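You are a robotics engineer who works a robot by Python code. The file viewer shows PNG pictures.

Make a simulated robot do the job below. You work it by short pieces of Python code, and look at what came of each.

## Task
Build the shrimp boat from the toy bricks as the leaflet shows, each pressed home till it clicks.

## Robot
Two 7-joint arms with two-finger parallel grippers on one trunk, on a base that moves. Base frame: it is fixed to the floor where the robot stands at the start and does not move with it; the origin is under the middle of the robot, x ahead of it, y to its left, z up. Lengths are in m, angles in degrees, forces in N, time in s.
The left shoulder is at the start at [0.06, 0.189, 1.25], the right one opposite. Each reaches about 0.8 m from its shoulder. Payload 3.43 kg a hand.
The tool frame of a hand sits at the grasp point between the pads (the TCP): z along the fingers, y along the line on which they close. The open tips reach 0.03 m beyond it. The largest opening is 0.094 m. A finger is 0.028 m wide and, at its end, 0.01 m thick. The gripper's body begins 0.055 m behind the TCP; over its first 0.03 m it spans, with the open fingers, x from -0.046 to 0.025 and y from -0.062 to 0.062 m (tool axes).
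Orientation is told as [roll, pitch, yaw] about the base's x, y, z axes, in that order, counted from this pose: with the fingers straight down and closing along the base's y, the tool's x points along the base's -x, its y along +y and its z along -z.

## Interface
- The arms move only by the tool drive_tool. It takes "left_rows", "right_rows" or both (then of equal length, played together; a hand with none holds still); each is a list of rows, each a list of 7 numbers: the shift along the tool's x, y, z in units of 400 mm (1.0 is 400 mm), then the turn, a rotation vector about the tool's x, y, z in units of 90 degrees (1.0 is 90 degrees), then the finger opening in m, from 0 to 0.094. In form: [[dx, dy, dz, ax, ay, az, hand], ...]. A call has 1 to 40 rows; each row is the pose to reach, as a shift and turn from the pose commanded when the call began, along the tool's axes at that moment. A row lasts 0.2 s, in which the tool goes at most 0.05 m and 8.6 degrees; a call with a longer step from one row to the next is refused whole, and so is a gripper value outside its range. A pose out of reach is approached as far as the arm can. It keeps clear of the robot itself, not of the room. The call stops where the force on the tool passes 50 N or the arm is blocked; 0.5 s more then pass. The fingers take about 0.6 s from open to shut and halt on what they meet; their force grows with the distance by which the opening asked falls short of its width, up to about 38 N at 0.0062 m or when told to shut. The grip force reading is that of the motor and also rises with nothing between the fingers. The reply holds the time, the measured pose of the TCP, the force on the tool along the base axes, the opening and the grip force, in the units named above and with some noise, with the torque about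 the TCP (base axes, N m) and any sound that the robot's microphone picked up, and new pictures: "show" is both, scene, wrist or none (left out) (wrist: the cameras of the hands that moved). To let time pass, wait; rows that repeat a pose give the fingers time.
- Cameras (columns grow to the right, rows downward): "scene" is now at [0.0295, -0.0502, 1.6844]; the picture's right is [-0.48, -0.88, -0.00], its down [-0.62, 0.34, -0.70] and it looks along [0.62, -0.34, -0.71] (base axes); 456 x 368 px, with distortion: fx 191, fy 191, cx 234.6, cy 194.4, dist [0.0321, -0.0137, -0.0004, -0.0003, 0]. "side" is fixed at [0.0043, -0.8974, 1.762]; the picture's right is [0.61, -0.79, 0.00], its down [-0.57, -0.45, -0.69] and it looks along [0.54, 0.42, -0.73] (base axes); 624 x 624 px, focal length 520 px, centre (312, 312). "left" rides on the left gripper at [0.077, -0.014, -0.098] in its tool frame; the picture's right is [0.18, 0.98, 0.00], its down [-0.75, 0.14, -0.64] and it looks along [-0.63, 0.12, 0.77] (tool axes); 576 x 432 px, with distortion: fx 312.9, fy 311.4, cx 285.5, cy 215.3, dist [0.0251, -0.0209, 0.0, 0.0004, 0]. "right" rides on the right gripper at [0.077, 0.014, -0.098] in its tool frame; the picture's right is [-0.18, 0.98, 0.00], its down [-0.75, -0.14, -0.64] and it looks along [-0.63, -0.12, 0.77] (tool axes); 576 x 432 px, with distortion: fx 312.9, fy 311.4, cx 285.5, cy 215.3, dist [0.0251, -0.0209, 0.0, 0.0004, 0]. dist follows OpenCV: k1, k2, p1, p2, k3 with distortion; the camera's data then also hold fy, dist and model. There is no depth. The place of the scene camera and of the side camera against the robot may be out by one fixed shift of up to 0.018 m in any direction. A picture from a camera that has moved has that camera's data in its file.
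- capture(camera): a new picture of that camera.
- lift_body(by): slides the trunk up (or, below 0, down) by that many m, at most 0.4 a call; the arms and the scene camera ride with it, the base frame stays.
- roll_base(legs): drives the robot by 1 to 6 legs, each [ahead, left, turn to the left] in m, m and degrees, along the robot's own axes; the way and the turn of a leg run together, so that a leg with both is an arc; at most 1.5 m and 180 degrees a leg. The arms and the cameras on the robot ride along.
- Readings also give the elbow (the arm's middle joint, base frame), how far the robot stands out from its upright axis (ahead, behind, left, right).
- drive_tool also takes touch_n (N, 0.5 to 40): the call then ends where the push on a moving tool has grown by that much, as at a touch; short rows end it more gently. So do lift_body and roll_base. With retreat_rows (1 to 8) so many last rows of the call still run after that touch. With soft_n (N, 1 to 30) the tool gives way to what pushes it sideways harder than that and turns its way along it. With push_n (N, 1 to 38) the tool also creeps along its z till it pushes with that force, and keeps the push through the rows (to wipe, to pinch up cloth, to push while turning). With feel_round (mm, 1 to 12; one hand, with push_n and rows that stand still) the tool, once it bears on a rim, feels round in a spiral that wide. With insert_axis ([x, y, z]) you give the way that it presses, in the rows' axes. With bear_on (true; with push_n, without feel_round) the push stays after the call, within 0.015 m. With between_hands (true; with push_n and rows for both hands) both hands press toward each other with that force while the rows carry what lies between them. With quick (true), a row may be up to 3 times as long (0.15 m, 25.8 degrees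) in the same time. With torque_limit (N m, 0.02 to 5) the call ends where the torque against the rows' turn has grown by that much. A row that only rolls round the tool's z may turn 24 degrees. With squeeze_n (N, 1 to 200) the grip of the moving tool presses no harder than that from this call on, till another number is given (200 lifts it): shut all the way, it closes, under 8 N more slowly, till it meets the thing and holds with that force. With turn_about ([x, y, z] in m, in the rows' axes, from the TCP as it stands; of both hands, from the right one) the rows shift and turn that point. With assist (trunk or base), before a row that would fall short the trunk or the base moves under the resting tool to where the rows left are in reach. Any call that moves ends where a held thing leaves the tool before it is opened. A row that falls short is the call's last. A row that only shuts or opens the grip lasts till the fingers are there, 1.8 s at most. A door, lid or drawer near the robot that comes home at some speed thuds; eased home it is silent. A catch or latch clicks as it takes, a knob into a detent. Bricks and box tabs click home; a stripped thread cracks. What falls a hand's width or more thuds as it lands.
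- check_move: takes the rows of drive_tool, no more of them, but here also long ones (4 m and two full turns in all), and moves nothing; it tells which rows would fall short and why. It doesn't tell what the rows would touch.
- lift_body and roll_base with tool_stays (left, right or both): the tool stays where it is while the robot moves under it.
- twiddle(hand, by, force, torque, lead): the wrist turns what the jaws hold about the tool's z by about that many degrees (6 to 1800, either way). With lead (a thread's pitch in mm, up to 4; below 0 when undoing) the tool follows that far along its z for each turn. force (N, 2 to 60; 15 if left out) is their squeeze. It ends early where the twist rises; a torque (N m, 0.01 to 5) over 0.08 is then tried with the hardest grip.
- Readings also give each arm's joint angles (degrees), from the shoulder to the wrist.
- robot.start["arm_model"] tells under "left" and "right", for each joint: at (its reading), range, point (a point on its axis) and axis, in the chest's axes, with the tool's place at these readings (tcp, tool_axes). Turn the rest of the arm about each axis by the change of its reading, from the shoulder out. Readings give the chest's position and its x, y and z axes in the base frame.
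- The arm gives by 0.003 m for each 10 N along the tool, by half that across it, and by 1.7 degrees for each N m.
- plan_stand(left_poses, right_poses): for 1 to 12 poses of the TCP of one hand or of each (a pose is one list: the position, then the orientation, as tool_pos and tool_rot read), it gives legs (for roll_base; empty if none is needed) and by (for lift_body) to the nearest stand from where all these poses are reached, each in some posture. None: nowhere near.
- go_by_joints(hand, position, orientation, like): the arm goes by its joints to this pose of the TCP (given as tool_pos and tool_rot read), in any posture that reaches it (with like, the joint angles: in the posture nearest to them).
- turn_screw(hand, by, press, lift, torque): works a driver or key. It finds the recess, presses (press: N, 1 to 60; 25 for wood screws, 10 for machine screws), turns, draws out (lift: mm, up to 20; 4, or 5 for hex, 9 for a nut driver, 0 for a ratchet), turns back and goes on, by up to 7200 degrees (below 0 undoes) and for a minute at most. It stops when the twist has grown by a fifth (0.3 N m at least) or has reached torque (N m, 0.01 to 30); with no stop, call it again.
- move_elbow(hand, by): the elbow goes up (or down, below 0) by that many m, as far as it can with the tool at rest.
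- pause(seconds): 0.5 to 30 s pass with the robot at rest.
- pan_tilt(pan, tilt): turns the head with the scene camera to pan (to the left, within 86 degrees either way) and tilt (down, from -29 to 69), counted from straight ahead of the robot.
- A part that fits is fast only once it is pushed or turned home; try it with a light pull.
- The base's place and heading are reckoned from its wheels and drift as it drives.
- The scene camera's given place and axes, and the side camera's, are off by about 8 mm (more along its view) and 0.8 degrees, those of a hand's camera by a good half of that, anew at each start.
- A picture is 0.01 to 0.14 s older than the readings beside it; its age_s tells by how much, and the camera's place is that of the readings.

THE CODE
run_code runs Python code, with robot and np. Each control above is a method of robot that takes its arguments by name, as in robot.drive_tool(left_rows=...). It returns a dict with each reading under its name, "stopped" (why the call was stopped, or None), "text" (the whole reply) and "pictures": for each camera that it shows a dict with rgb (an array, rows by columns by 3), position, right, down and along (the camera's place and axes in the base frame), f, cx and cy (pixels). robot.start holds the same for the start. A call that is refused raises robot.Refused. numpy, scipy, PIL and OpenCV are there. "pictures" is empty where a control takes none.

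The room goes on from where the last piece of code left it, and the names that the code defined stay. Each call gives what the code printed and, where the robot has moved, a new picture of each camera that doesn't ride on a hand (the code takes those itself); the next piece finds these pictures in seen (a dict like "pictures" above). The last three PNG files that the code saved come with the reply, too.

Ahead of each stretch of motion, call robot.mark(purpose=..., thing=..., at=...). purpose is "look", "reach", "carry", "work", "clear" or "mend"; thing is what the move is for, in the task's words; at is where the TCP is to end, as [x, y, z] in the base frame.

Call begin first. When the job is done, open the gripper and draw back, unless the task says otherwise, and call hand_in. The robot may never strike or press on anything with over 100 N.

Request:
begin()

```text
The code runs in /workdir/runs/start0.
time: 0.0
left_tool_pos: [0.3483, -0.0093, 1.1723]
left_tool_rot: [0.0, 0.0, -0.1]
left_contact_force: [0.9, -0.5, 0.0]
left_torque: [0.02, 0.0, 0.01]
left_finger_gap: 0.094
left_finger_force: 0.1
left_joint angles: [-34.3, 12.1, 11.5, 109.3, 0.0, 47.1, 34.3]
left_elbow: [0.1649, 0.1126, 1.5386]
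right_tool_pos: [0.1432, -0.4385, 1.2251]
right_tool_rot: [-0.1, 0.0, 0.0]
right_contact_force: [0.9, -0.1, 0.3]
right_torque: [0.01, 0.01, 0.02]
right_finger_gap: 0.0942
right_finger_force: 0.1
right_joint angles: [71.6, 1.3, -5.2, 131.8, 0.0, 52.1, -71.6]
right_elbow: [0.0685, -0.2148, 1.5703]
trunk travel left (down, up): [-0.822, 0.168]
robot x, y, heading: [0.0012, 0.0006, -0.0]
stands out: [0.404, 0.23, 0.279, 0.501]
chest position: [0.0015, -0.0011, 1.25]
chest axes: [[1.0, 0.0, -0.0004], [0.0, 1.0, 0.001], [0.0004, -0.001, 1.0]]
head pan, tilt: [-28.6, 45.3]
at 0 s; pictures: scene, side
```

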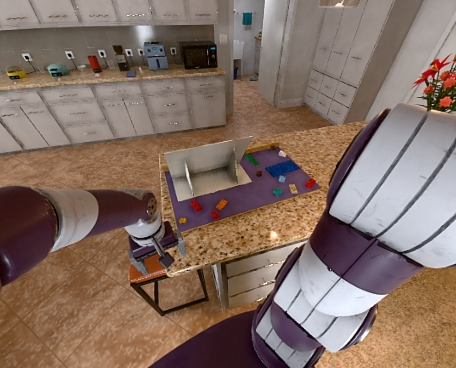

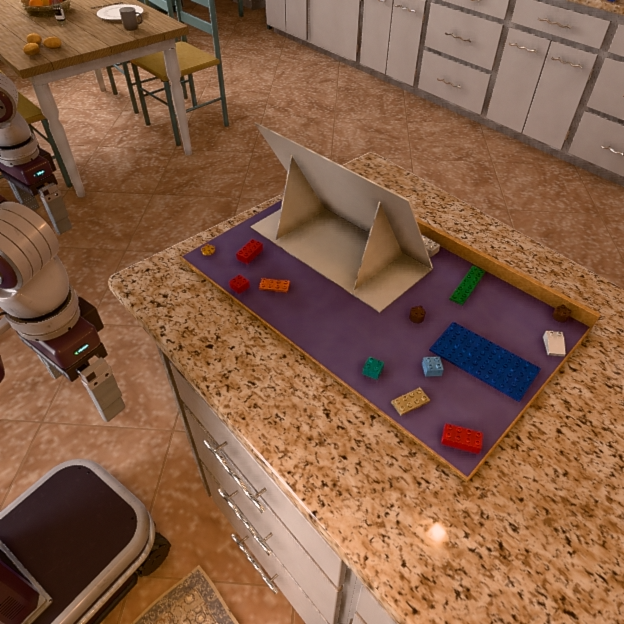

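```python
import cv2, os
from PIL import Image
print(robot.start.keys())
print(robot.start['arm_model'])
P=robot.start['pictures']
for k,v in P.items():
    print(k,{a:b for a,b in v.items() if a!='rgb'})
def save(img,name,s=1,box=None):
    if box is not None:
        x0,y0,x1,y1=box; img=img[y0:y1,x0:x1]
    img=cv2.resize(np.ascontiguousarray(img),None,fx=s,fy=s,interpolation=cv2.INTER_CUBIC)
    Image.fromarray(img).save(name)
save(P['side']['rgb'],'a.png',3,(170,110,610,490))
save(P['scene']['rgb'],'b.png',6,(150,120,340,250))
```

```text
dict_keys(['stopped', 'text', 'time', 'left_tool_pos', 'left_tool_rot', 'left_contact_force', 'left_torque', 'left_finger_gap', 'left_finger_force', 'left_joint angles', 'left_elbow', 'right_tool_pos', 'right_tool_rot', 'right_contact_force', 'right_torque', 'right_finger_gap', 'right_finger_force', 'right_joint angles', 'right_elbow', 'trunk travel left (down, up)', 'robot x, y, heading', 'stands out', 'chest position', 'chest axes', 'head pan, tilt', 'pictures', 'arm_model'])
{'left': {'at': [-34.31, 12.06, 11.48, 109.33, -0.01, 47.12, 34.32], 'range': [[-129.0, 129.0], [-18.0, 155.0], [-26.0, 95.0], [2.0, 147.0], [-164.0, 164.0], [-115.0, 55.0], [-172.0, 172.0]], 'point': [[0.0595, 0.19, -0.0998], [0.0595, 0.1901, 0.0002], [0.0868, 0.1716, 0.1555], [0.1654, 0.1181, 0.2873], [0.2373, 0.069, 0.2539], [0.3486, -0.0071, 0.1289], [0.3487, -0.0072, 0.0589]], 'axis': [[-0.0004, 0.001, 1.0], [0.5637, 0.826, -0.0006], [0.5637, 0.826, -0.0006], [0.5637, 0.826, -0.0006], [-0.6056, 0.4138, 0.6797], [0.5638, 0.8259, -0.0005], [-0.0005, 0.001, 1.0]], 'slides': [False, False, False, False, False, False, False], 'tcp': [0.3487, -0.0074, -0.0761], 'tool_axes': [[-1.0, 0.0, -0.0005], [0.0, 1.0, -0.001], [0.0005, -0.001, -1.0]]}, 'right': {'at':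 [71.62, 1.28, -5.23, 131.82, -0.01, 52.1, -71.61], 'range': [[-129.0, 129.0], [-18.0, 155.0], [-26.0, 95.0], [2.0, 147.0], [-164.0, 164.0], [-115.0, 55.0], [-172.0, 172.0]], 'point': [[0.0595, -0.1876, -0.0994], [0.0595, -0.1875, 0.0006], [0.0605, -0.1907, 0.1593], [0.0679, -0.213, 0.3201], [0.0962, -0.2981, 0.2945], [0.142, -0.436, 0.1817], [0.142, -0.4361, 0.1117]], 'axis': [[0.0004, -0.001, -1.0], [0.949, 0.3154, 0.0001], [0.949, 0.3154, 0.0001], [0.949, 0.3154, 0.0001], [0.2492, -0.7498, -0.613], [0.9489, 0.3155, -0.0001], [0.0005, -0.0016, -1.0]], 'slides': [False, False, False, False, False, False, False], 'tcp': [0.1421, -0.4363, -0.0233], 'tool_axes': [[-1.0, 0.0, -0.0005], [0.0, 1.0, -0.0016], [0.0005, -0.0016, -1.0]]}}
scene {'position': array([ 0.0295, -0.0502,  1.6844]), 'right': array([-4.790e-01, -8.778e-01, -7.000e-04]), 'down': array([-0.6241,  0.3412, -0.7029]), 'along': array([ 0.6172, -0.3363, -0.7113]), 'f': 191.0, 'cx': 234.6, 'cy': 194.4, 'fy': 191.0, 'dist': array([ 0.0321, -0.0137, -0.0004, -0.0003,  0.    ]), 'model': 'radial', 'age_s': 0.046}
right {'position': array([ 0.0674, -0.4242,  1.3217]), 'right': array([ 1.840e-01,  9.829e-01, -6.000e-04]), 'down': array([ 0.7539, -0.1407,  0.6418]), 'along': array([ 0.6308, -0.1185, -0.7668]), 'f': 312.9, 'cx': 285.5, 'cy': 215.3, 'fy': 311.4, 'dist': array([ 0.0251, -0.0209,  0.    ,  0.0004,  0.    ]), 'model': 'radial', 'age_s': 0.048}
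left {'position': array([ 0.2726, -0.026 ,  1.2696]), 'right': array([-1.856e-01,  9.826e-01,  5.000e-04]), 'down': array([0.7531, 0.1418, 0.6424]), 'along': array([ 0.6312,  0.1196, -0.7664]), 'f': 312.9, 'cx': 285.5, 'cy': 215.3, 'fy': 311.4, 'dist': array([ 0.0251, -0.0209,  0.    ,  0.0004,  0.    ]), 'model': 'radial', 'age_s': 0.017}
side {'position': array([ 0.0043, -0.8974,  1.762 ]), 'right': array([ 0.6138, -0.7894,  0.    ]), 'down': array([-0.5733, -0.4458, -0.6874]), 'along': array([ 0.5427,  0.422 , -0.7262]), 'f': 520.3, 'cx': 312.0, 'cy': 312.0, 'age_s': 0.021}
at 0 s; pictures: a.png, b.png
```

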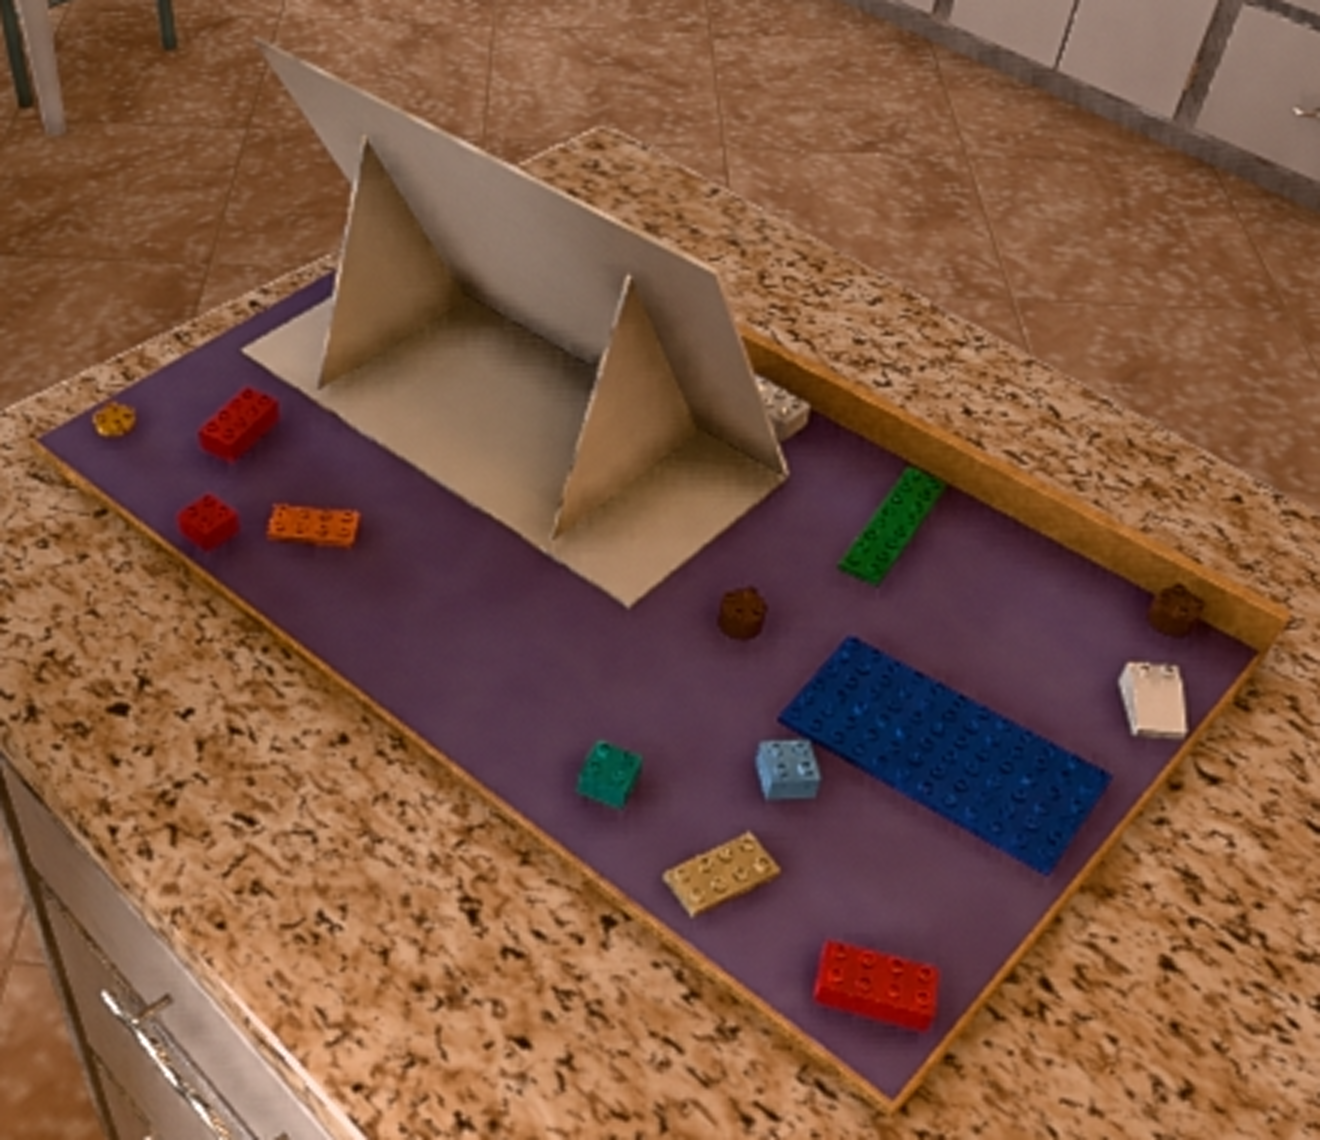

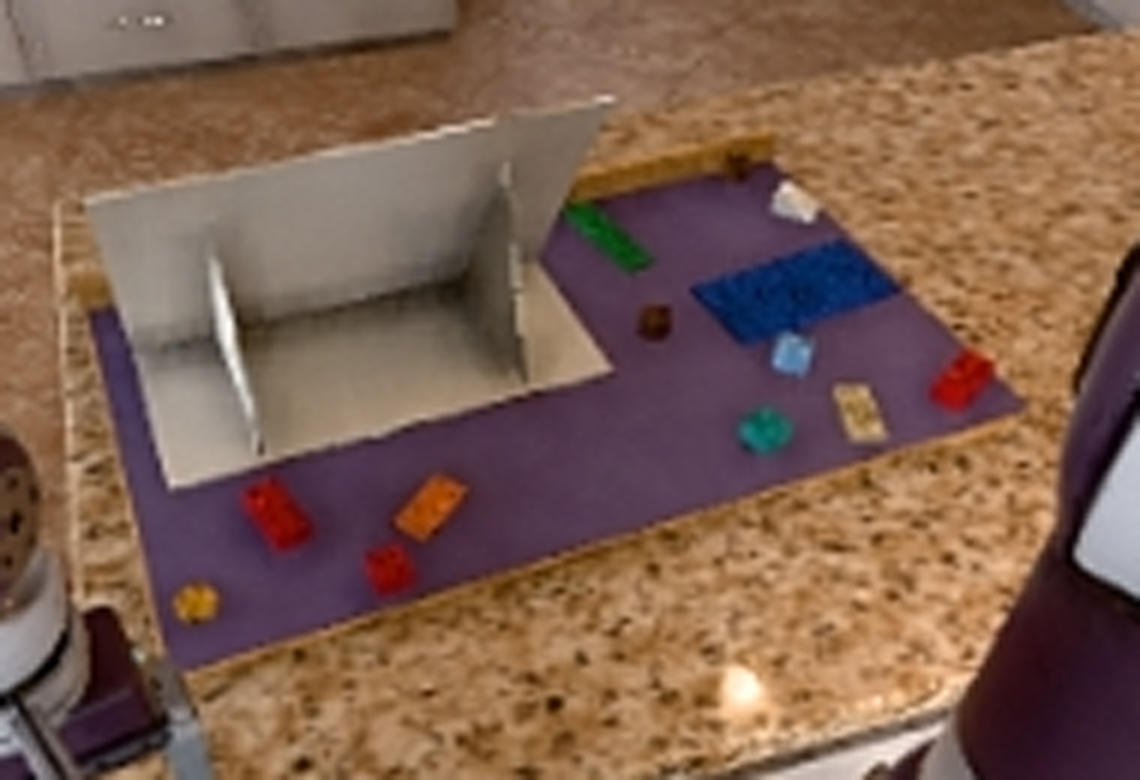

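```python
from scipy.spatial.transform import Rotation as Rot
def Kd(c):
    K=np.array([[c['f'],0,c['cx']],[0,c.get('fy',c['f']),c['cy']],[0,0,1.]])
    d=np.array(c.get('dist',np.zeros(5)),float)
    return K,d
def Rc(c): return np.array([c['right'],c['down'],c['along']]).T
def ray(c,uv):
    K,d=Kd(c)
    p=cv2.undistortPoints(np.array([[uv]],float),K,d)[0,0]
    v=Rc(c)@np.array([p[0],p[1],1.]); return np.array(c['position'],float),v/np.linalg.norm(v)
def onz(c,uv,z):
    o,v=ray(c,uv); return o+v*(z-o[2])/v[2]
def proj(c,X):
    K,d=Kd(c); X=np.atleast_2d(np.array(X,float))
    Xc=(X-np.array(c['position']))@np.linalg.inv(Rc(c)).T
    return cv2.projectPoints(Xc,np.zeros(3),np.zeros(3),K,d)[0][:,0,:]
def tri(obs):
    A=np.zeros((3,3));b=np.zeros(3);rs=[]
    for c,uv in obs:
        o,v=ray(c,uv);M=np.eye(3)-np.outer(v,v);A+=M;b+=M@o;rs.append((o,M))
    X=np.linalg.solve(A,b)
    return X,[float(np.linalg.norm(M@(X-o))) for o,M in rs]
sa=lambda u,v:(170+(u+.5)/3-.5,110+(v+.5)/3-.5)
sb=lambda u,v:(150+(u+.5)/6-.5,120+(v+.5)/6-.5)
pts={'tray near-left':((38,440),(187,672)),'tray near-right':((893,1100),(1022,407)),'tray far right':((1258,652),(778,165)),
'leaf top L':((260,42),(88,203)),'leaf top R':((712,270),(612,100)),'leaf base near R':((630,606),(612,371)),'leaf base near L':((243,350),(171,489)),
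'leaf base far R':((787,477),(540,262)),
'plate a':((780,718),(740,343)),'plate b':((850,636),(692,290)),'plate c':((1110,775),(845,238)),'plate d':((1047,873),(903,290)),
'yellow':((114,418),(197,602)),'red22':((208,518),(390,567)),'orange':((314,524),(431,506)),'teal':((610,770),(765,430)),'tan':((722,872),(860,411)),'red24':((877,980),(962,378)),'brown':((742,610),(655,321))}
for k,(a,b) in pts.items():
    X,r=tri([(P['side'],sa(*a)),(P['scene'],sb(*b))]);print(k,X.round(3),np.round(r,4))
save(P['left']['rgb'],'a.png',2);save(P['right']['rgb'],'b.png',2);save(P['scene']['rgb'],'c.png',3)
```

```text
tray near-left [ 0.567 -0.071  0.955] [0.0042 0.0042]
tray near-right [ 0.491 -0.857  0.932] [0.006 0.006]
tray far right [ 0.937 -0.91   0.945] [0.0008 0.0008]
leaf top L [ 0.799 -0.124  1.213] [0.0043 0.0043]
leaf top R [ 0.75  -0.54   1.212] [0.0025 0.0025]
leaf base near R [ 0.711 -0.536  0.945] [0.0043 0.0043]
leaf base near L [ 0.758 -0.115  0.951] [0.0045 0.0045]
leaf base far R [ 0.896 -0.56   0.949] [0.002 0.002]
plate a [ 0.688 -0.672  0.942] [0.0045 0.0045]
plate b [ 0.779 -0.676  0.947] [0.0031 0.0031]
plate c [ 0.767 -0.868  0.954] [0.0038 0.0038]
plate d [ 0.672 -0.866  0.949] [0.0027 0.0027]
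yellow [ 0.625 -0.097  0.954] [0.0054 0.0054]
red22 [ 0.581 -0.243  0.96 ] [0.0046 0.0046]
orange [ 0.632 -0.304  0.951] [0.0047 0.0047]
teal [ 0.57  -0.61   0.953] [0.003 0.003]
tan [ 0.551 -0.706  0.948] [0.0038 0.0038]
red24 [ 0.538 -0.817  0.952] [0.0031 0.0031]
brown [ 0.745 -0.607  0.957] [0.0031 0.0031]
at 0 s; pictures: a.png, b.png, c.png
```

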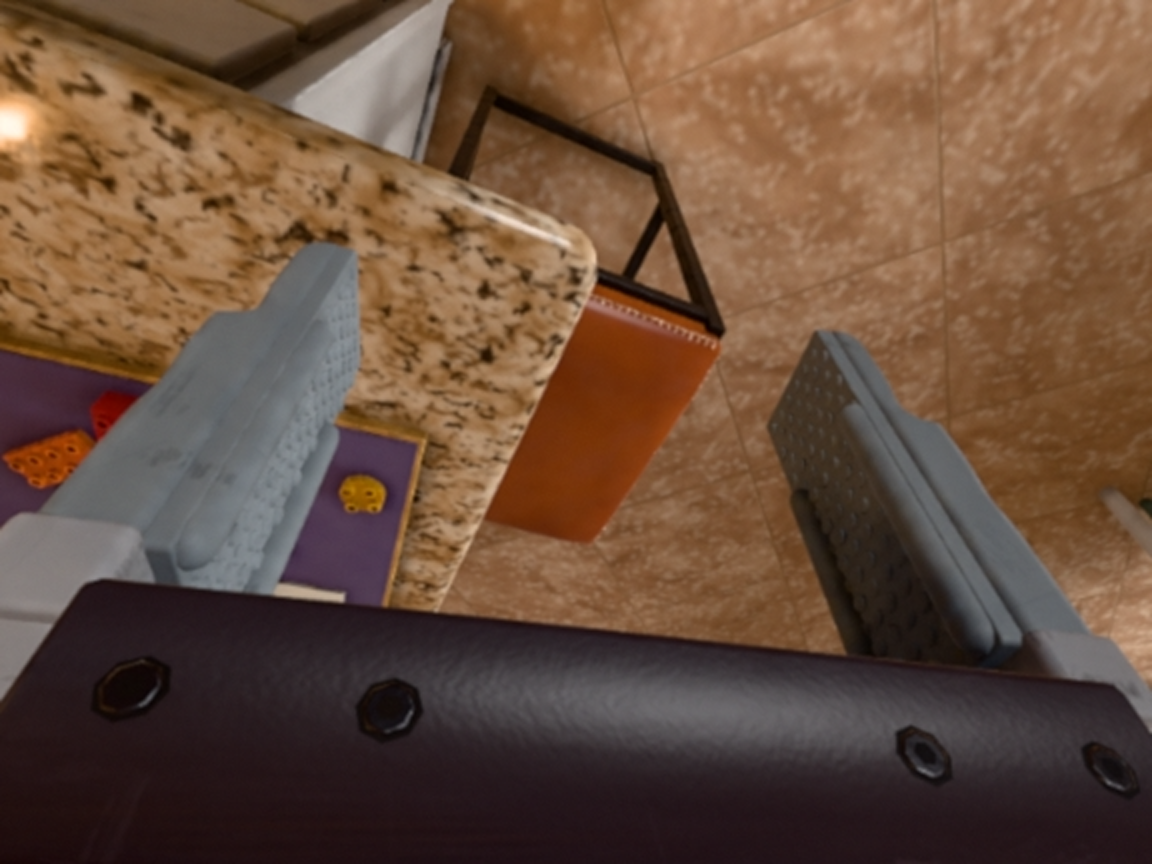

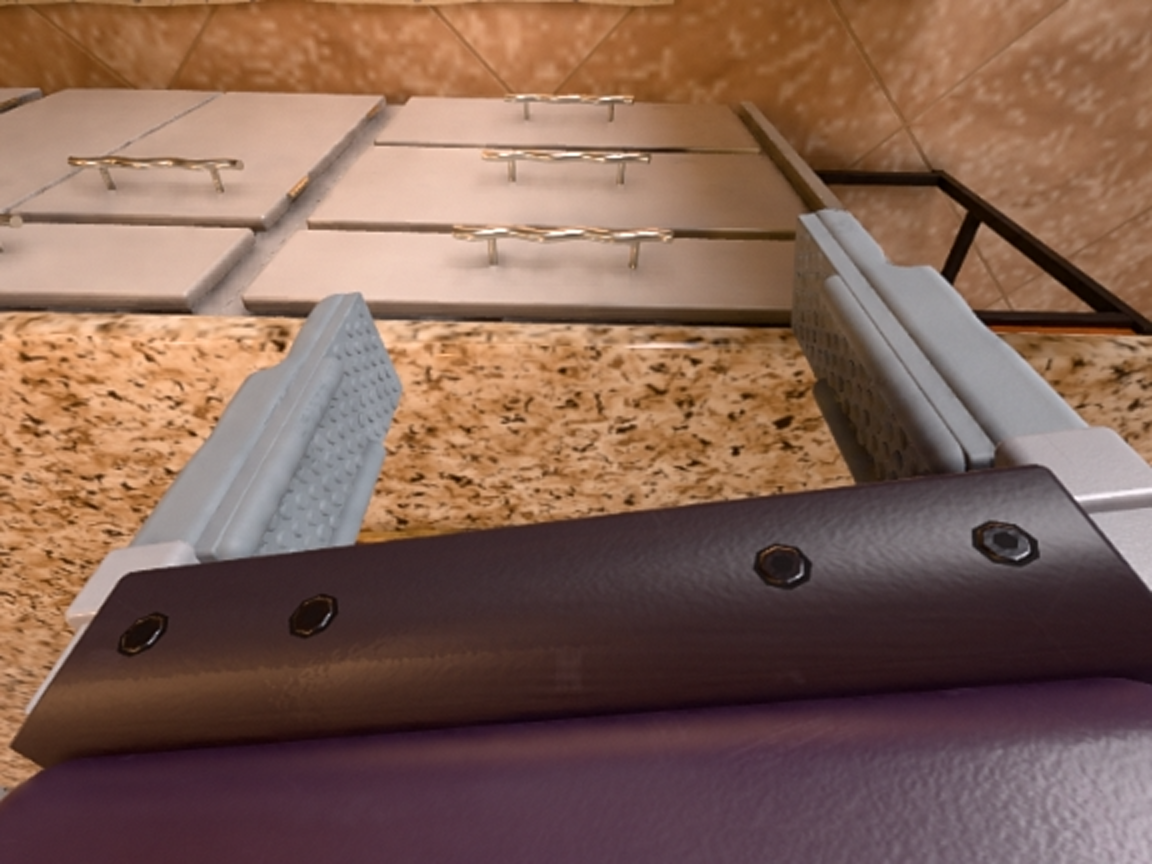

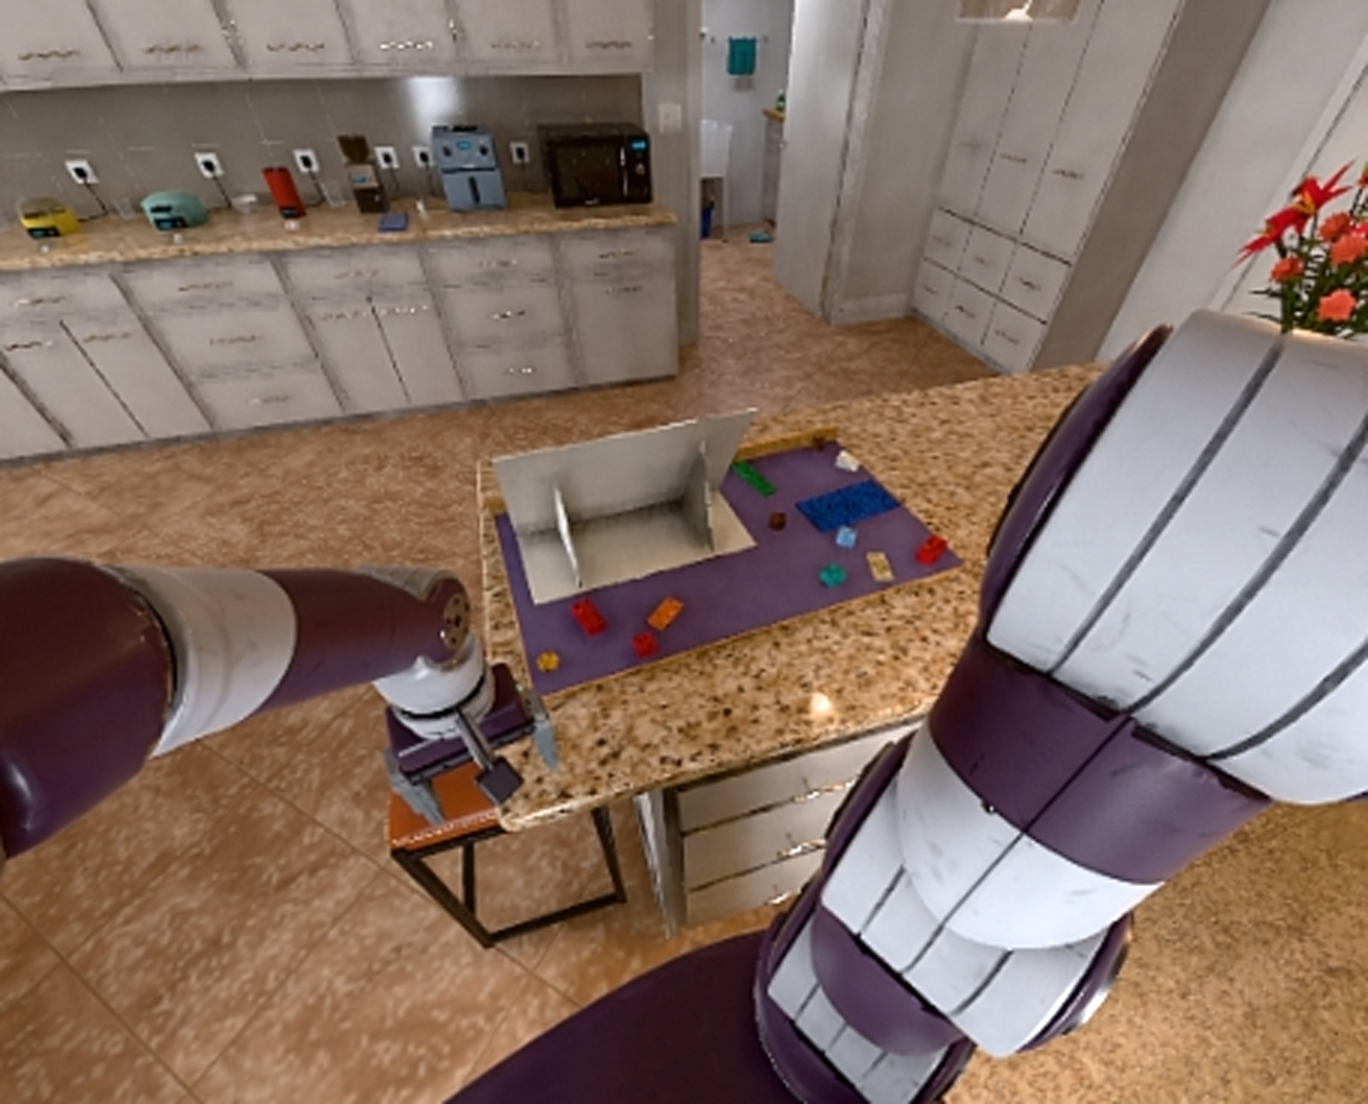

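```python
S=P['side'];C=P['scene']
for k,uv in {'corner near-left':(108,278),'corner far-left':(370,152),'far edge':(620,283),'near edge':(385,620),'near edge2':(250,445)}.items():
    print(k,onz(S,uv,0.93).round(3))
for k,uv in {'cab far floor1':(268,26),'cab far floor2':(620,183),'island foot':(212,497),'island foot2':(300,620),'table leg':(188,153),'table leg2':(79,196),'chair':(226,124)}.items():
    print(k,onz(S,uv,0.0).round(3))
for z in (0.2,0.3,0.4):
  for k,uv in {'base FL':(75,460),'base FR':(152,522)}.items():
    print(k,onz(S,uv,z).round(3))
for k,uv in {'cab1':(0,462),'cab2':(678,376),'stool1':(490,945),'stool2':(625,900),'island foot':(672,935),'tall cab':(915,315),'tall cab2':(1010,372),'door':(830,325)}.items():
    print(k,onz(C,(uv[0]/3,uv[1]/3),0.0).round(3))
save(S['rgb'],'a.png',2)
for p in ([0.73,-0.77,0.97,0,0,0],[0.90,-0.87,0.96,0,0,0],[0.62,-0.1,0.96,0,0,0],[0.95,-0.5,0.96,0,0,0],[1.0,-0.35,1.25,0,0,180]):
    try:
        r=robot.plan_stand(right_poses=[p]);print(p,r['text'] if isinstance(r,dict) else r)
    except Exception as e: print(e)
```

```text
corner near-left [0.419 0.032 0.93 ]
corner far-left [ 1.277 -0.136  0.93 ]
far edge [ 1.139 -0.922  0.93 ]
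near edge [ 0.217 -0.863  0.93 ]
near edge2 [ 0.302 -0.526  0.93 ]
cab far floor1 [4.081 2.814 0.   ]
cab far floor2 [ 3.327 -0.691  0.   ]
island foot [ 0.405 -0.144  0.   ]
island foot2 [ 0.298 -0.623  0.   ]
table leg [1.956 1.651 0.   ]
table leg2 [1.221 1.793 0.   ]
chair [ 2.395  1.734 -0.   ]
base FL [0.174 0.212 0.2  ]
base FR [ 0.195 -0.143  0.2  ]
base FL [0.163 0.141 0.3  ]
base FR [ 0.183 -0.191  0.3  ]
base FL [0.152 0.07  0.4  ]
base FR [ 0.171 -0.239  0.4  ]
cab1 [3.978 1.893 0.   ]
cab2 [ 3.203 -1.593  0.   ]
stool1 [0.622 0.243 0.   ]
stool2 [ 0.552 -0.096  0.   ]
island foot [ 0.42  -0.169  0.   ]
tall cab [ 3.223 -3.608  0.   ]
tall cab2 [ 2.216 -3.47   0.   ]
door [ 3.387 -2.938  0.   ]
[0.73, -0.77, 0.97, 0, 0, 0] legs: None
by: None
[0.9, -0.87, 0.96, 0, 0, 0] legs: None
by: None
[0.62, -0.1, 0.96, 0, 0, 0] legs: [[0.15, 0.075, 0.0]]
by: 0.0
[0.95, -0.5, 0.96, 0, 0, 0] legs: None
by: None
[1.0, -0.35, 1.25, 0, 0, 180] legs: None
by: None
at 0 s; pictures: scene, side, a.png
```

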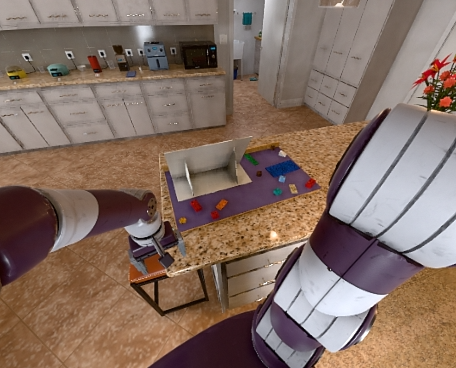

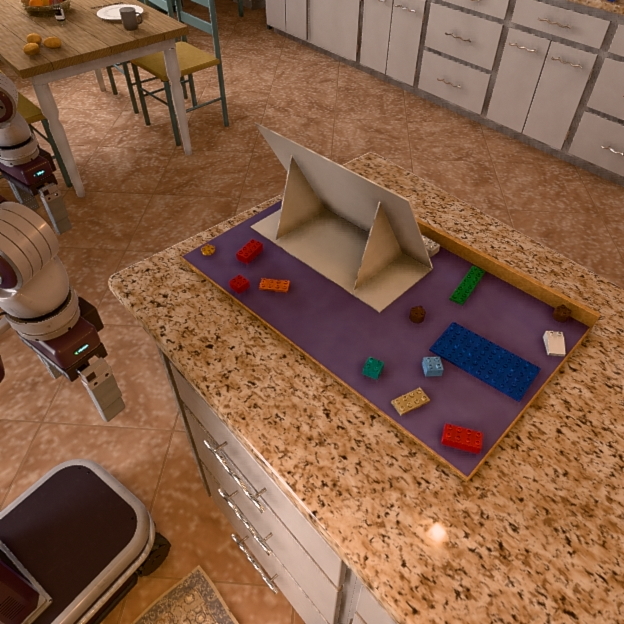

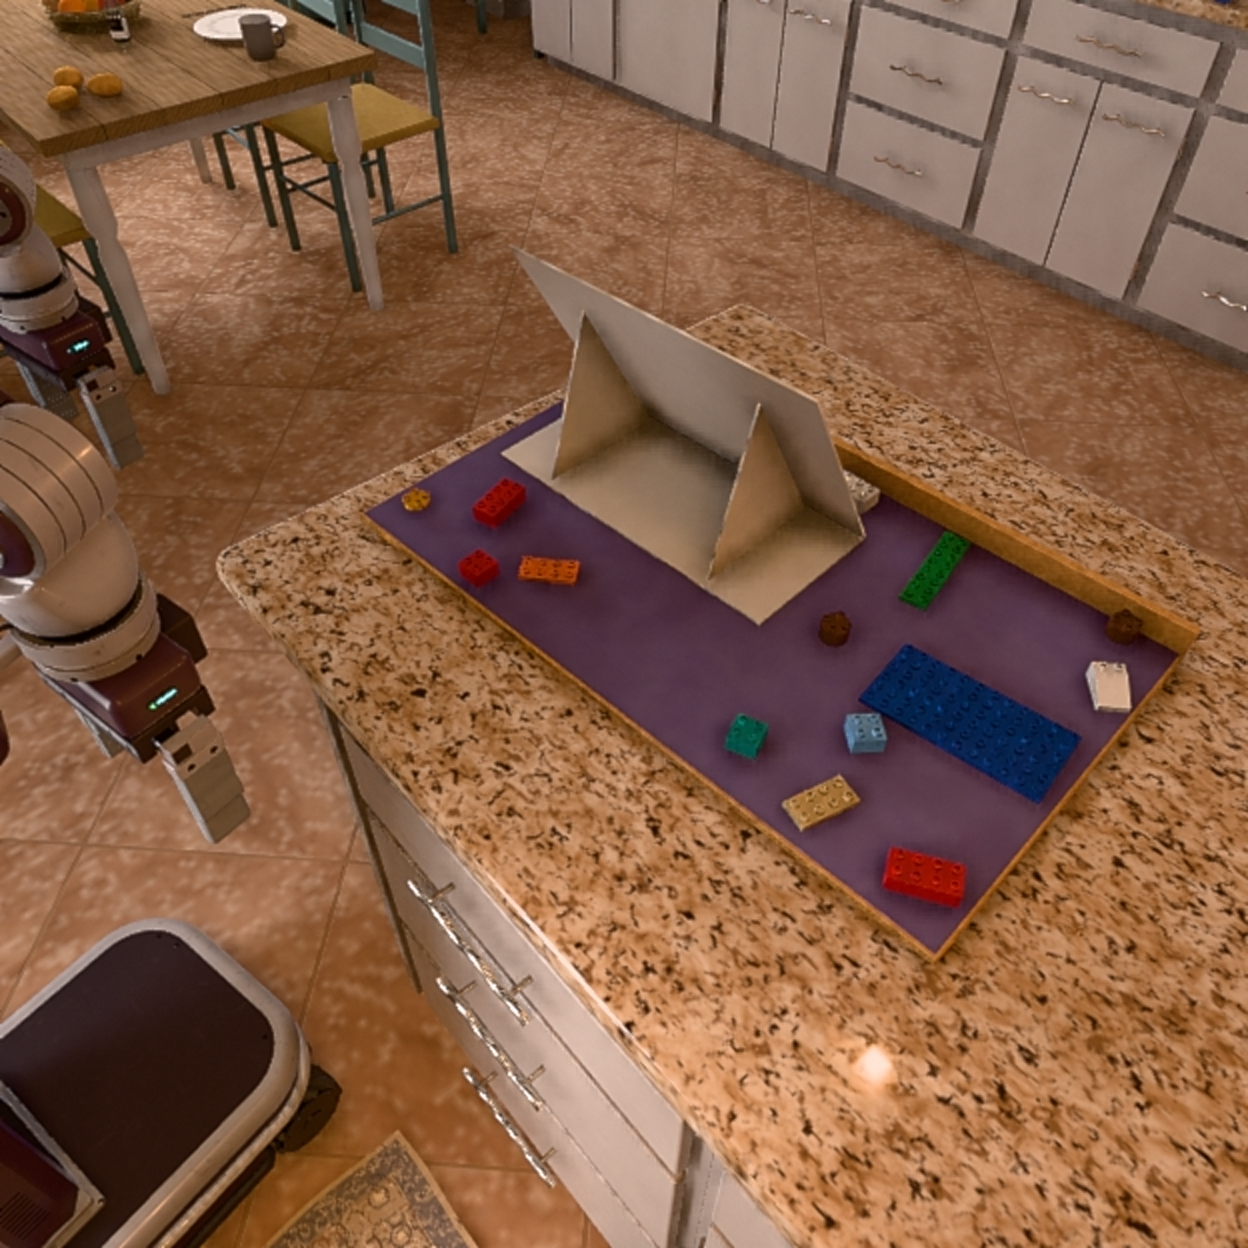

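```python
AM=robot.start['arm_model']
for h in AM:
    p=np.array(AM[h]['point']);print(h,[round(float(np.linalg.norm(p[i+1]-p[i])),4) for i in range(6)],np.linalg.norm(p[5]-p[3]),np.linalg.norm(np.array(AM[h]['tcp'])-p[5]))
import time
for hand in ('right','left'):
  for p in ([0.73,-0.77,0.99,0,0,0],[0.73,-0.77,0.99,0,0,90],[0.73,-0.77,0.99,0,-20,0],[0.73,-0.77,0.99,0,-40,0],[0.54,-0.82,0.97,0,0,0],[0.65,-0.7,0.97,0,0,0],[0.87,-0.87,0.97,0,-45,0],[0.87,-0.87,0.97,0,0,180],[0.73,-0.77,0.99,0,0,180]):
    t=time.time()
    try:
        r=robot.plan_stand(**{hand+'_poses':[p]});print(hand,p,r['text'].replace('\n',' '),round(time.time()-t,1))
    except Exception as e: print(e)
```

```text
left [0.1, 0.1588, 0.1625, 0.0933, 0.1839, 0.07] 0.2726313261531037 0.20500024390229393
right [0.1, 0.1587, 0.1625, 0.0933, 0.184, 0.07] 0.2727166478233406 0.20500024390229396
right [0.73, -0.77, 0.99, 0, 0, 0] legs: None by: None 0.6
right [0.73, -0.77, 0.99, 0, 0, 90] legs: None by: None 0.5
right [0.73, -0.77, 0.99, 0, -20, 0] legs: [[0.0, -0.75, 0.0], [0.0, 0.0, 90.0]] by: 0.0 0.5
right [0.73, -0.77, 0.99, 0, -40, 0] legs: [[0.0, -0.45, 0.0], [0.0, 0.0, 60.0]] by: -0.1 0.6
right [0.54, -0.82, 0.97, 0, 0, 0] legs: [[0.0, -0.6, 0.0]] by: -0.1 0.6
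right [0.65, -0.7, 0.97, 0, 0, 0] legs: [[0.0, -0.45, 0.0], [0.0, 0.0, 60.0]] by: 0.0 0.5
right [0.87, -0.87, 0.97, 0, -45, 0] legs: None by: None 0.5
right [0.87, -0.87, 0.97, 0, 0, 180] legs: None by: None 0.6
right [0.73, -0.77, 0.99, 0, 0, 180] legs: None by: None 0.5
left [0.73, -0.77, 0.99, 0, 0, 0] legs: [[0.0, -0.675, 0.0], [0.0, 0.0, -90.0]] by: 0.0 0.6
left [0.73, -0.77, 0.99, 0, 0, 90] legs: [[0.0, -0.675, 0.0], [0.0, 0.0, -90.0]] by: 0.0 0.6
left [0.73, -0.77, 0.99, 0, -20, 0] legs: [[0.0, -0.675, 0.0], [0.0, 0.0, -90.0]] by: 0.0 0.6
left [0.73, -0.77, 0.99, 0, -40, 0] legs: [[0.0, -0.525, 0.0], [0.0, 0.0, -90.0]] by: 0.0 0.6
left [0.54, -0.82, 0.97, 0, 0, 0] legs: [[0.0, -0.45, 0.0], [0.0, 0.0, -90.0]] by: 0.0 0.5
left [0.65, -0.7, 0.97, 0, 0, 0] legs: [[0.0, -0.525, 0.0], [0.0, 0.0, -90.0]] by: -0.1 0.5
left [0.87, -0.87, 0.97, 0, -45, 0] legs: None by: None 0.5
left [0.87, -0.87, 0.97, 0, 0, 180] legs: None by: None 0.5
left [0.73, -0.77, 0.99, 0, 0, 180] legs: None by: None 0.6
at 0 s; pictures: scene, side
```

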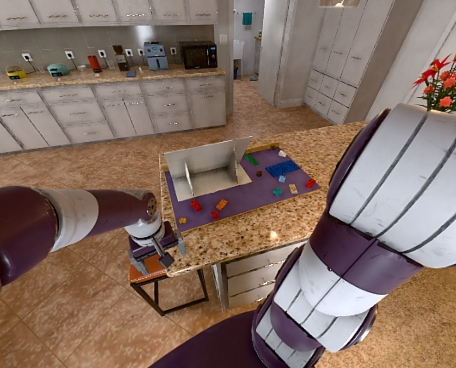

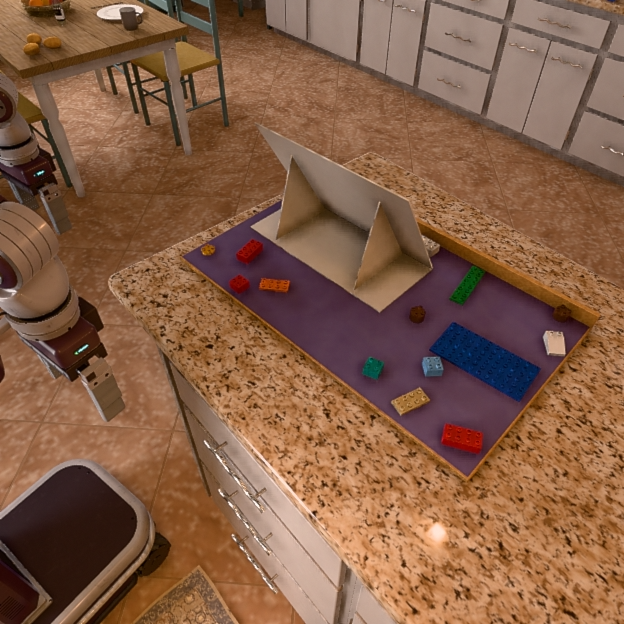

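```python
LAST=dict(robot.start)
def upd(r):
    for k,v in r.items():
        if k!='pictures': LAST[k]=v
    return r
def leg(p,q):
    th=np.radians(((q[2]-p[2])+180)%360-180); h=np.radians(p[2])
    d=np.array([[np.cos(h),np.sin(h)],[-np.sin(h),np.cos(h)]])@(np.array(q[:2])-np.array(p[:2]))
    if abs(th)>1e-6:
        V=np.array([[np.sin(th),-(1-np.cos(th))],[1-np.cos(th),np.sin(th)]])/th; d=np.linalg.solve(V,d)
    return [float(d[0]),float(d[1]),float(np.degrees(th))]
def legs(*qs):
    p=list(LAST['robot x, y, heading']);L=[]
    for q in qs: L.append(leg(p,q));p=q
    return L
robot.mark(purpose='look',thing='leaflet',at=[1.1,0.3,1.22])
r=upd(robot.roll_base(legs=legs([0.3,0.72,-15])));print(r['text'])
PICS={'start':P,'d1':r['pictures']}
```

```text
time: 4.0
left_tool_pos: [0.6262, 0.6081, 1.1712]
left_tool_rot: [0.1, 0.2, -14.4]
left_contact_force: [1.0, 0.6, 0.0]
left_torque: [0.04, -0.06, -0.01]
left_finger_gap: 0.094
left_finger_force: 0.1
left_joint angles: [-34.3, 12.1, 11.5, 109.3, 0.0, 47.2, 34.4]
left_elbow: [0.4779, 0.7745, 1.5378]
right_tool_pos: [0.3192, 0.242, 1.2248]
right_tool_rot: [-0.1, 0.1, -14.4]
right_contact_force: [0.8, -0.7, -0.3]
right_torque: [-0.03, 0.0, 0.02]
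right_finger_gap: 0.0942
right_finger_force: 0.0
right_joint angles: [71.6, 1.3, -5.2, 131.8, 0.0, 52.2, -71.5]
right_elbow: [0.3002, 0.4748, 1.5691]
trunk travel left (down, up): [-0.822, 0.168]
robot x, y, heading: [0.2913, 0.7027, -14.0]
stands out: [0.405, 0.234, 0.281, 0.498]
chest position: [0.2912, 0.7017, 1.2495]
chest axes: [[0.9687, -0.2481, -0.0012], [0.2481, 0.9687, -0.001], [0.0014, 0.0006, 1.0]]
head pan, tilt: [-28.6, 45.3]
at 4 s; pictures: scene, side
```

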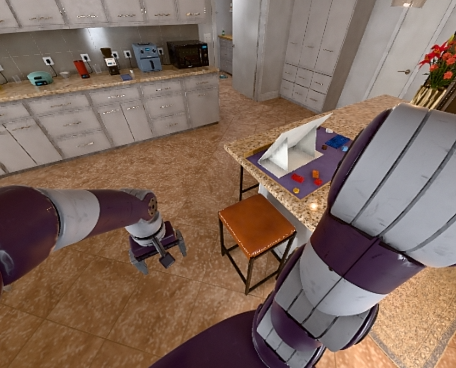

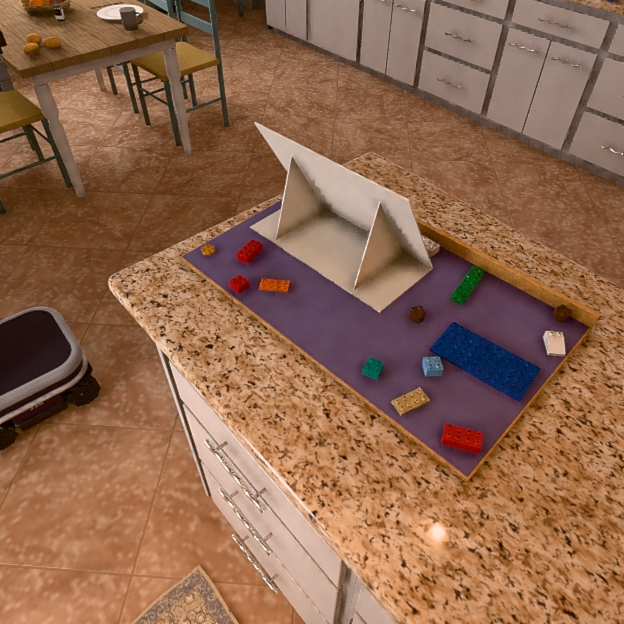

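```python
PICS['d1']=seen
save(seen['scene']['rgb'],'a.png',5,(190,80,410,310))
save(np.hstack([P['side']['rgb'][110:320,240:450],seen['side']['rgb'][110:320,240:450]]),'b.png',3)
c=seen['scene']
for uv in [(247,294),(222,254),(241,200),(278,277)]: print(onz(c,uv,0).round(3))
print(onz(c,(224,147),0.93))
```

```text
[0.62  0.215 0.   ]
[1.025 0.139 0.   ]
[ 1.402 -0.481  0.   ]
[ 0.533 -0.079  0.   ]
[ 1.26257617 -0.13751958  0.93      ]
at 4 s; pictures: a.png, b.png
```

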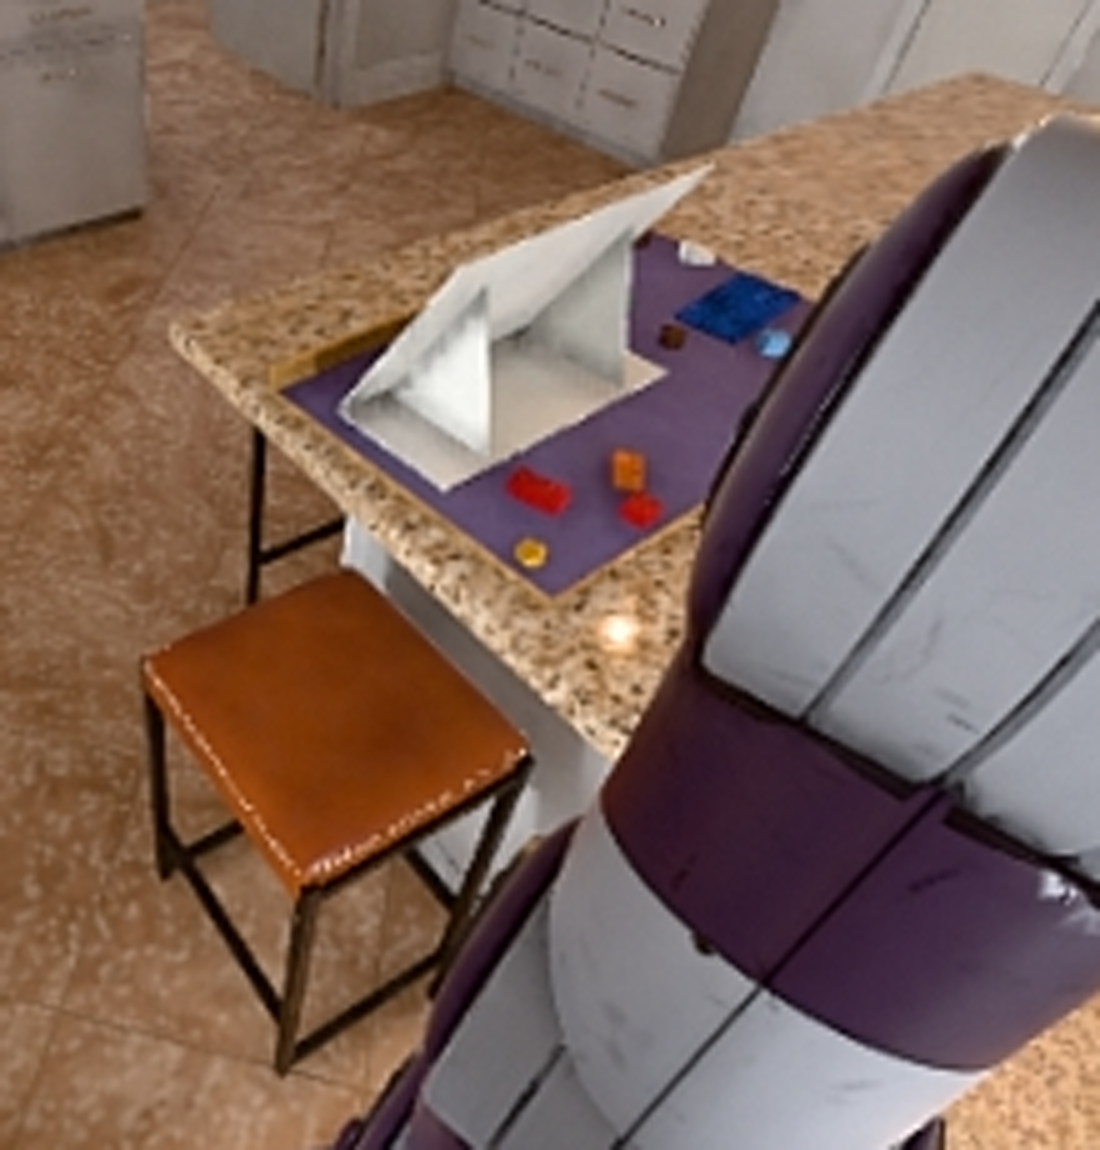

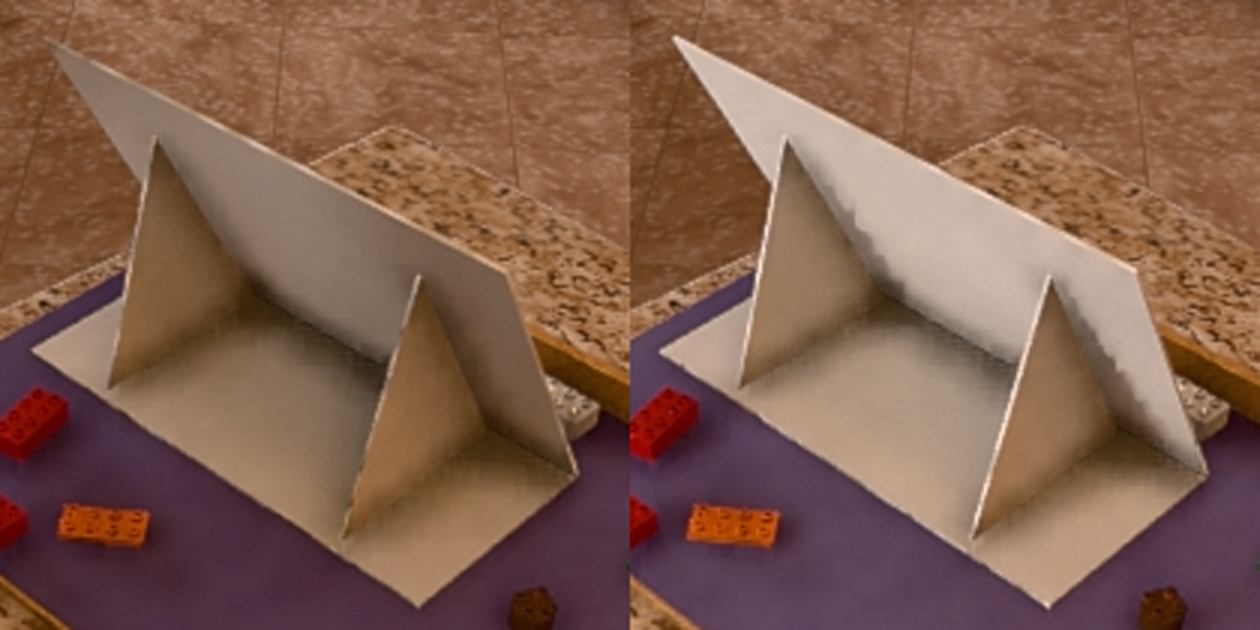

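```python
robot.mark(purpose='look',thing='leaflet',at=[1.32,-0.2,1.17])
L=legs([1.2,0.68,-55],[1.60,0.02,-135]);print(L)
r=upd(robot.roll_base(legs=L));print(r['text'])
PICS['d2']=r['pictures']
save(r['pictures']['scene']['rgb'],'a.png',3)
```

```text
[[0.7782393779546195, 0.5067281997131249, -41.0], [0.6762343952482849, 0.4952623823651247, -80.0]]
time: 13.4
left_tool_pos: [1.3006, -0.2272, 1.1729]
left_tool_rot: [0.1, 0.1, -135.6]
left_contact_force: [0.6, 0.6, -0.3]
left_torque: [0.01, 0.0, 0.02]
left_finger_gap: 0.094
left_finger_force: 0.0
left_joint angles: [-34.4, 12.1, 11.5, 109.3, -0.1, 47.2, 34.4]
left_elbow: [1.5208, -0.1881, 1.5379]
right_tool_pos: [1.1479, 0.2245, 1.2245]
right_tool_rot: [0.1, 0.1, -135.6]
right_contact_force: [0.6, 0.5, -1.7]
right_torque: [0.03, 0.0, -0.02]
right_finger_gap: 0.0942
right_finger_force: 0.0
right_joint angles: [71.6, 1.3, -5.2, 131.8, 0.0, 52.2, -71.6]
right_elbow: [1.3573, 0.1158, 1.5688]
trunk travel left (down, up): [-0.822, 0.168]
robot x, y, heading: [1.5583, 0.0108, -135.7]
stands out: [0.404, 0.255, 0.279, 0.501]
chest position: [1.5562, 0.0124, 1.2486]
chest axes: [[-0.7148, -0.6994, -0.0008], [0.6994, -0.7148, 0.0009], [-0.0012, 0.0001, 1.0]]
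head pan, tilt: [-28.6, 45.3]
cut short: leg 1, 2
at 13 s; pictures: scene, side, a.png
```

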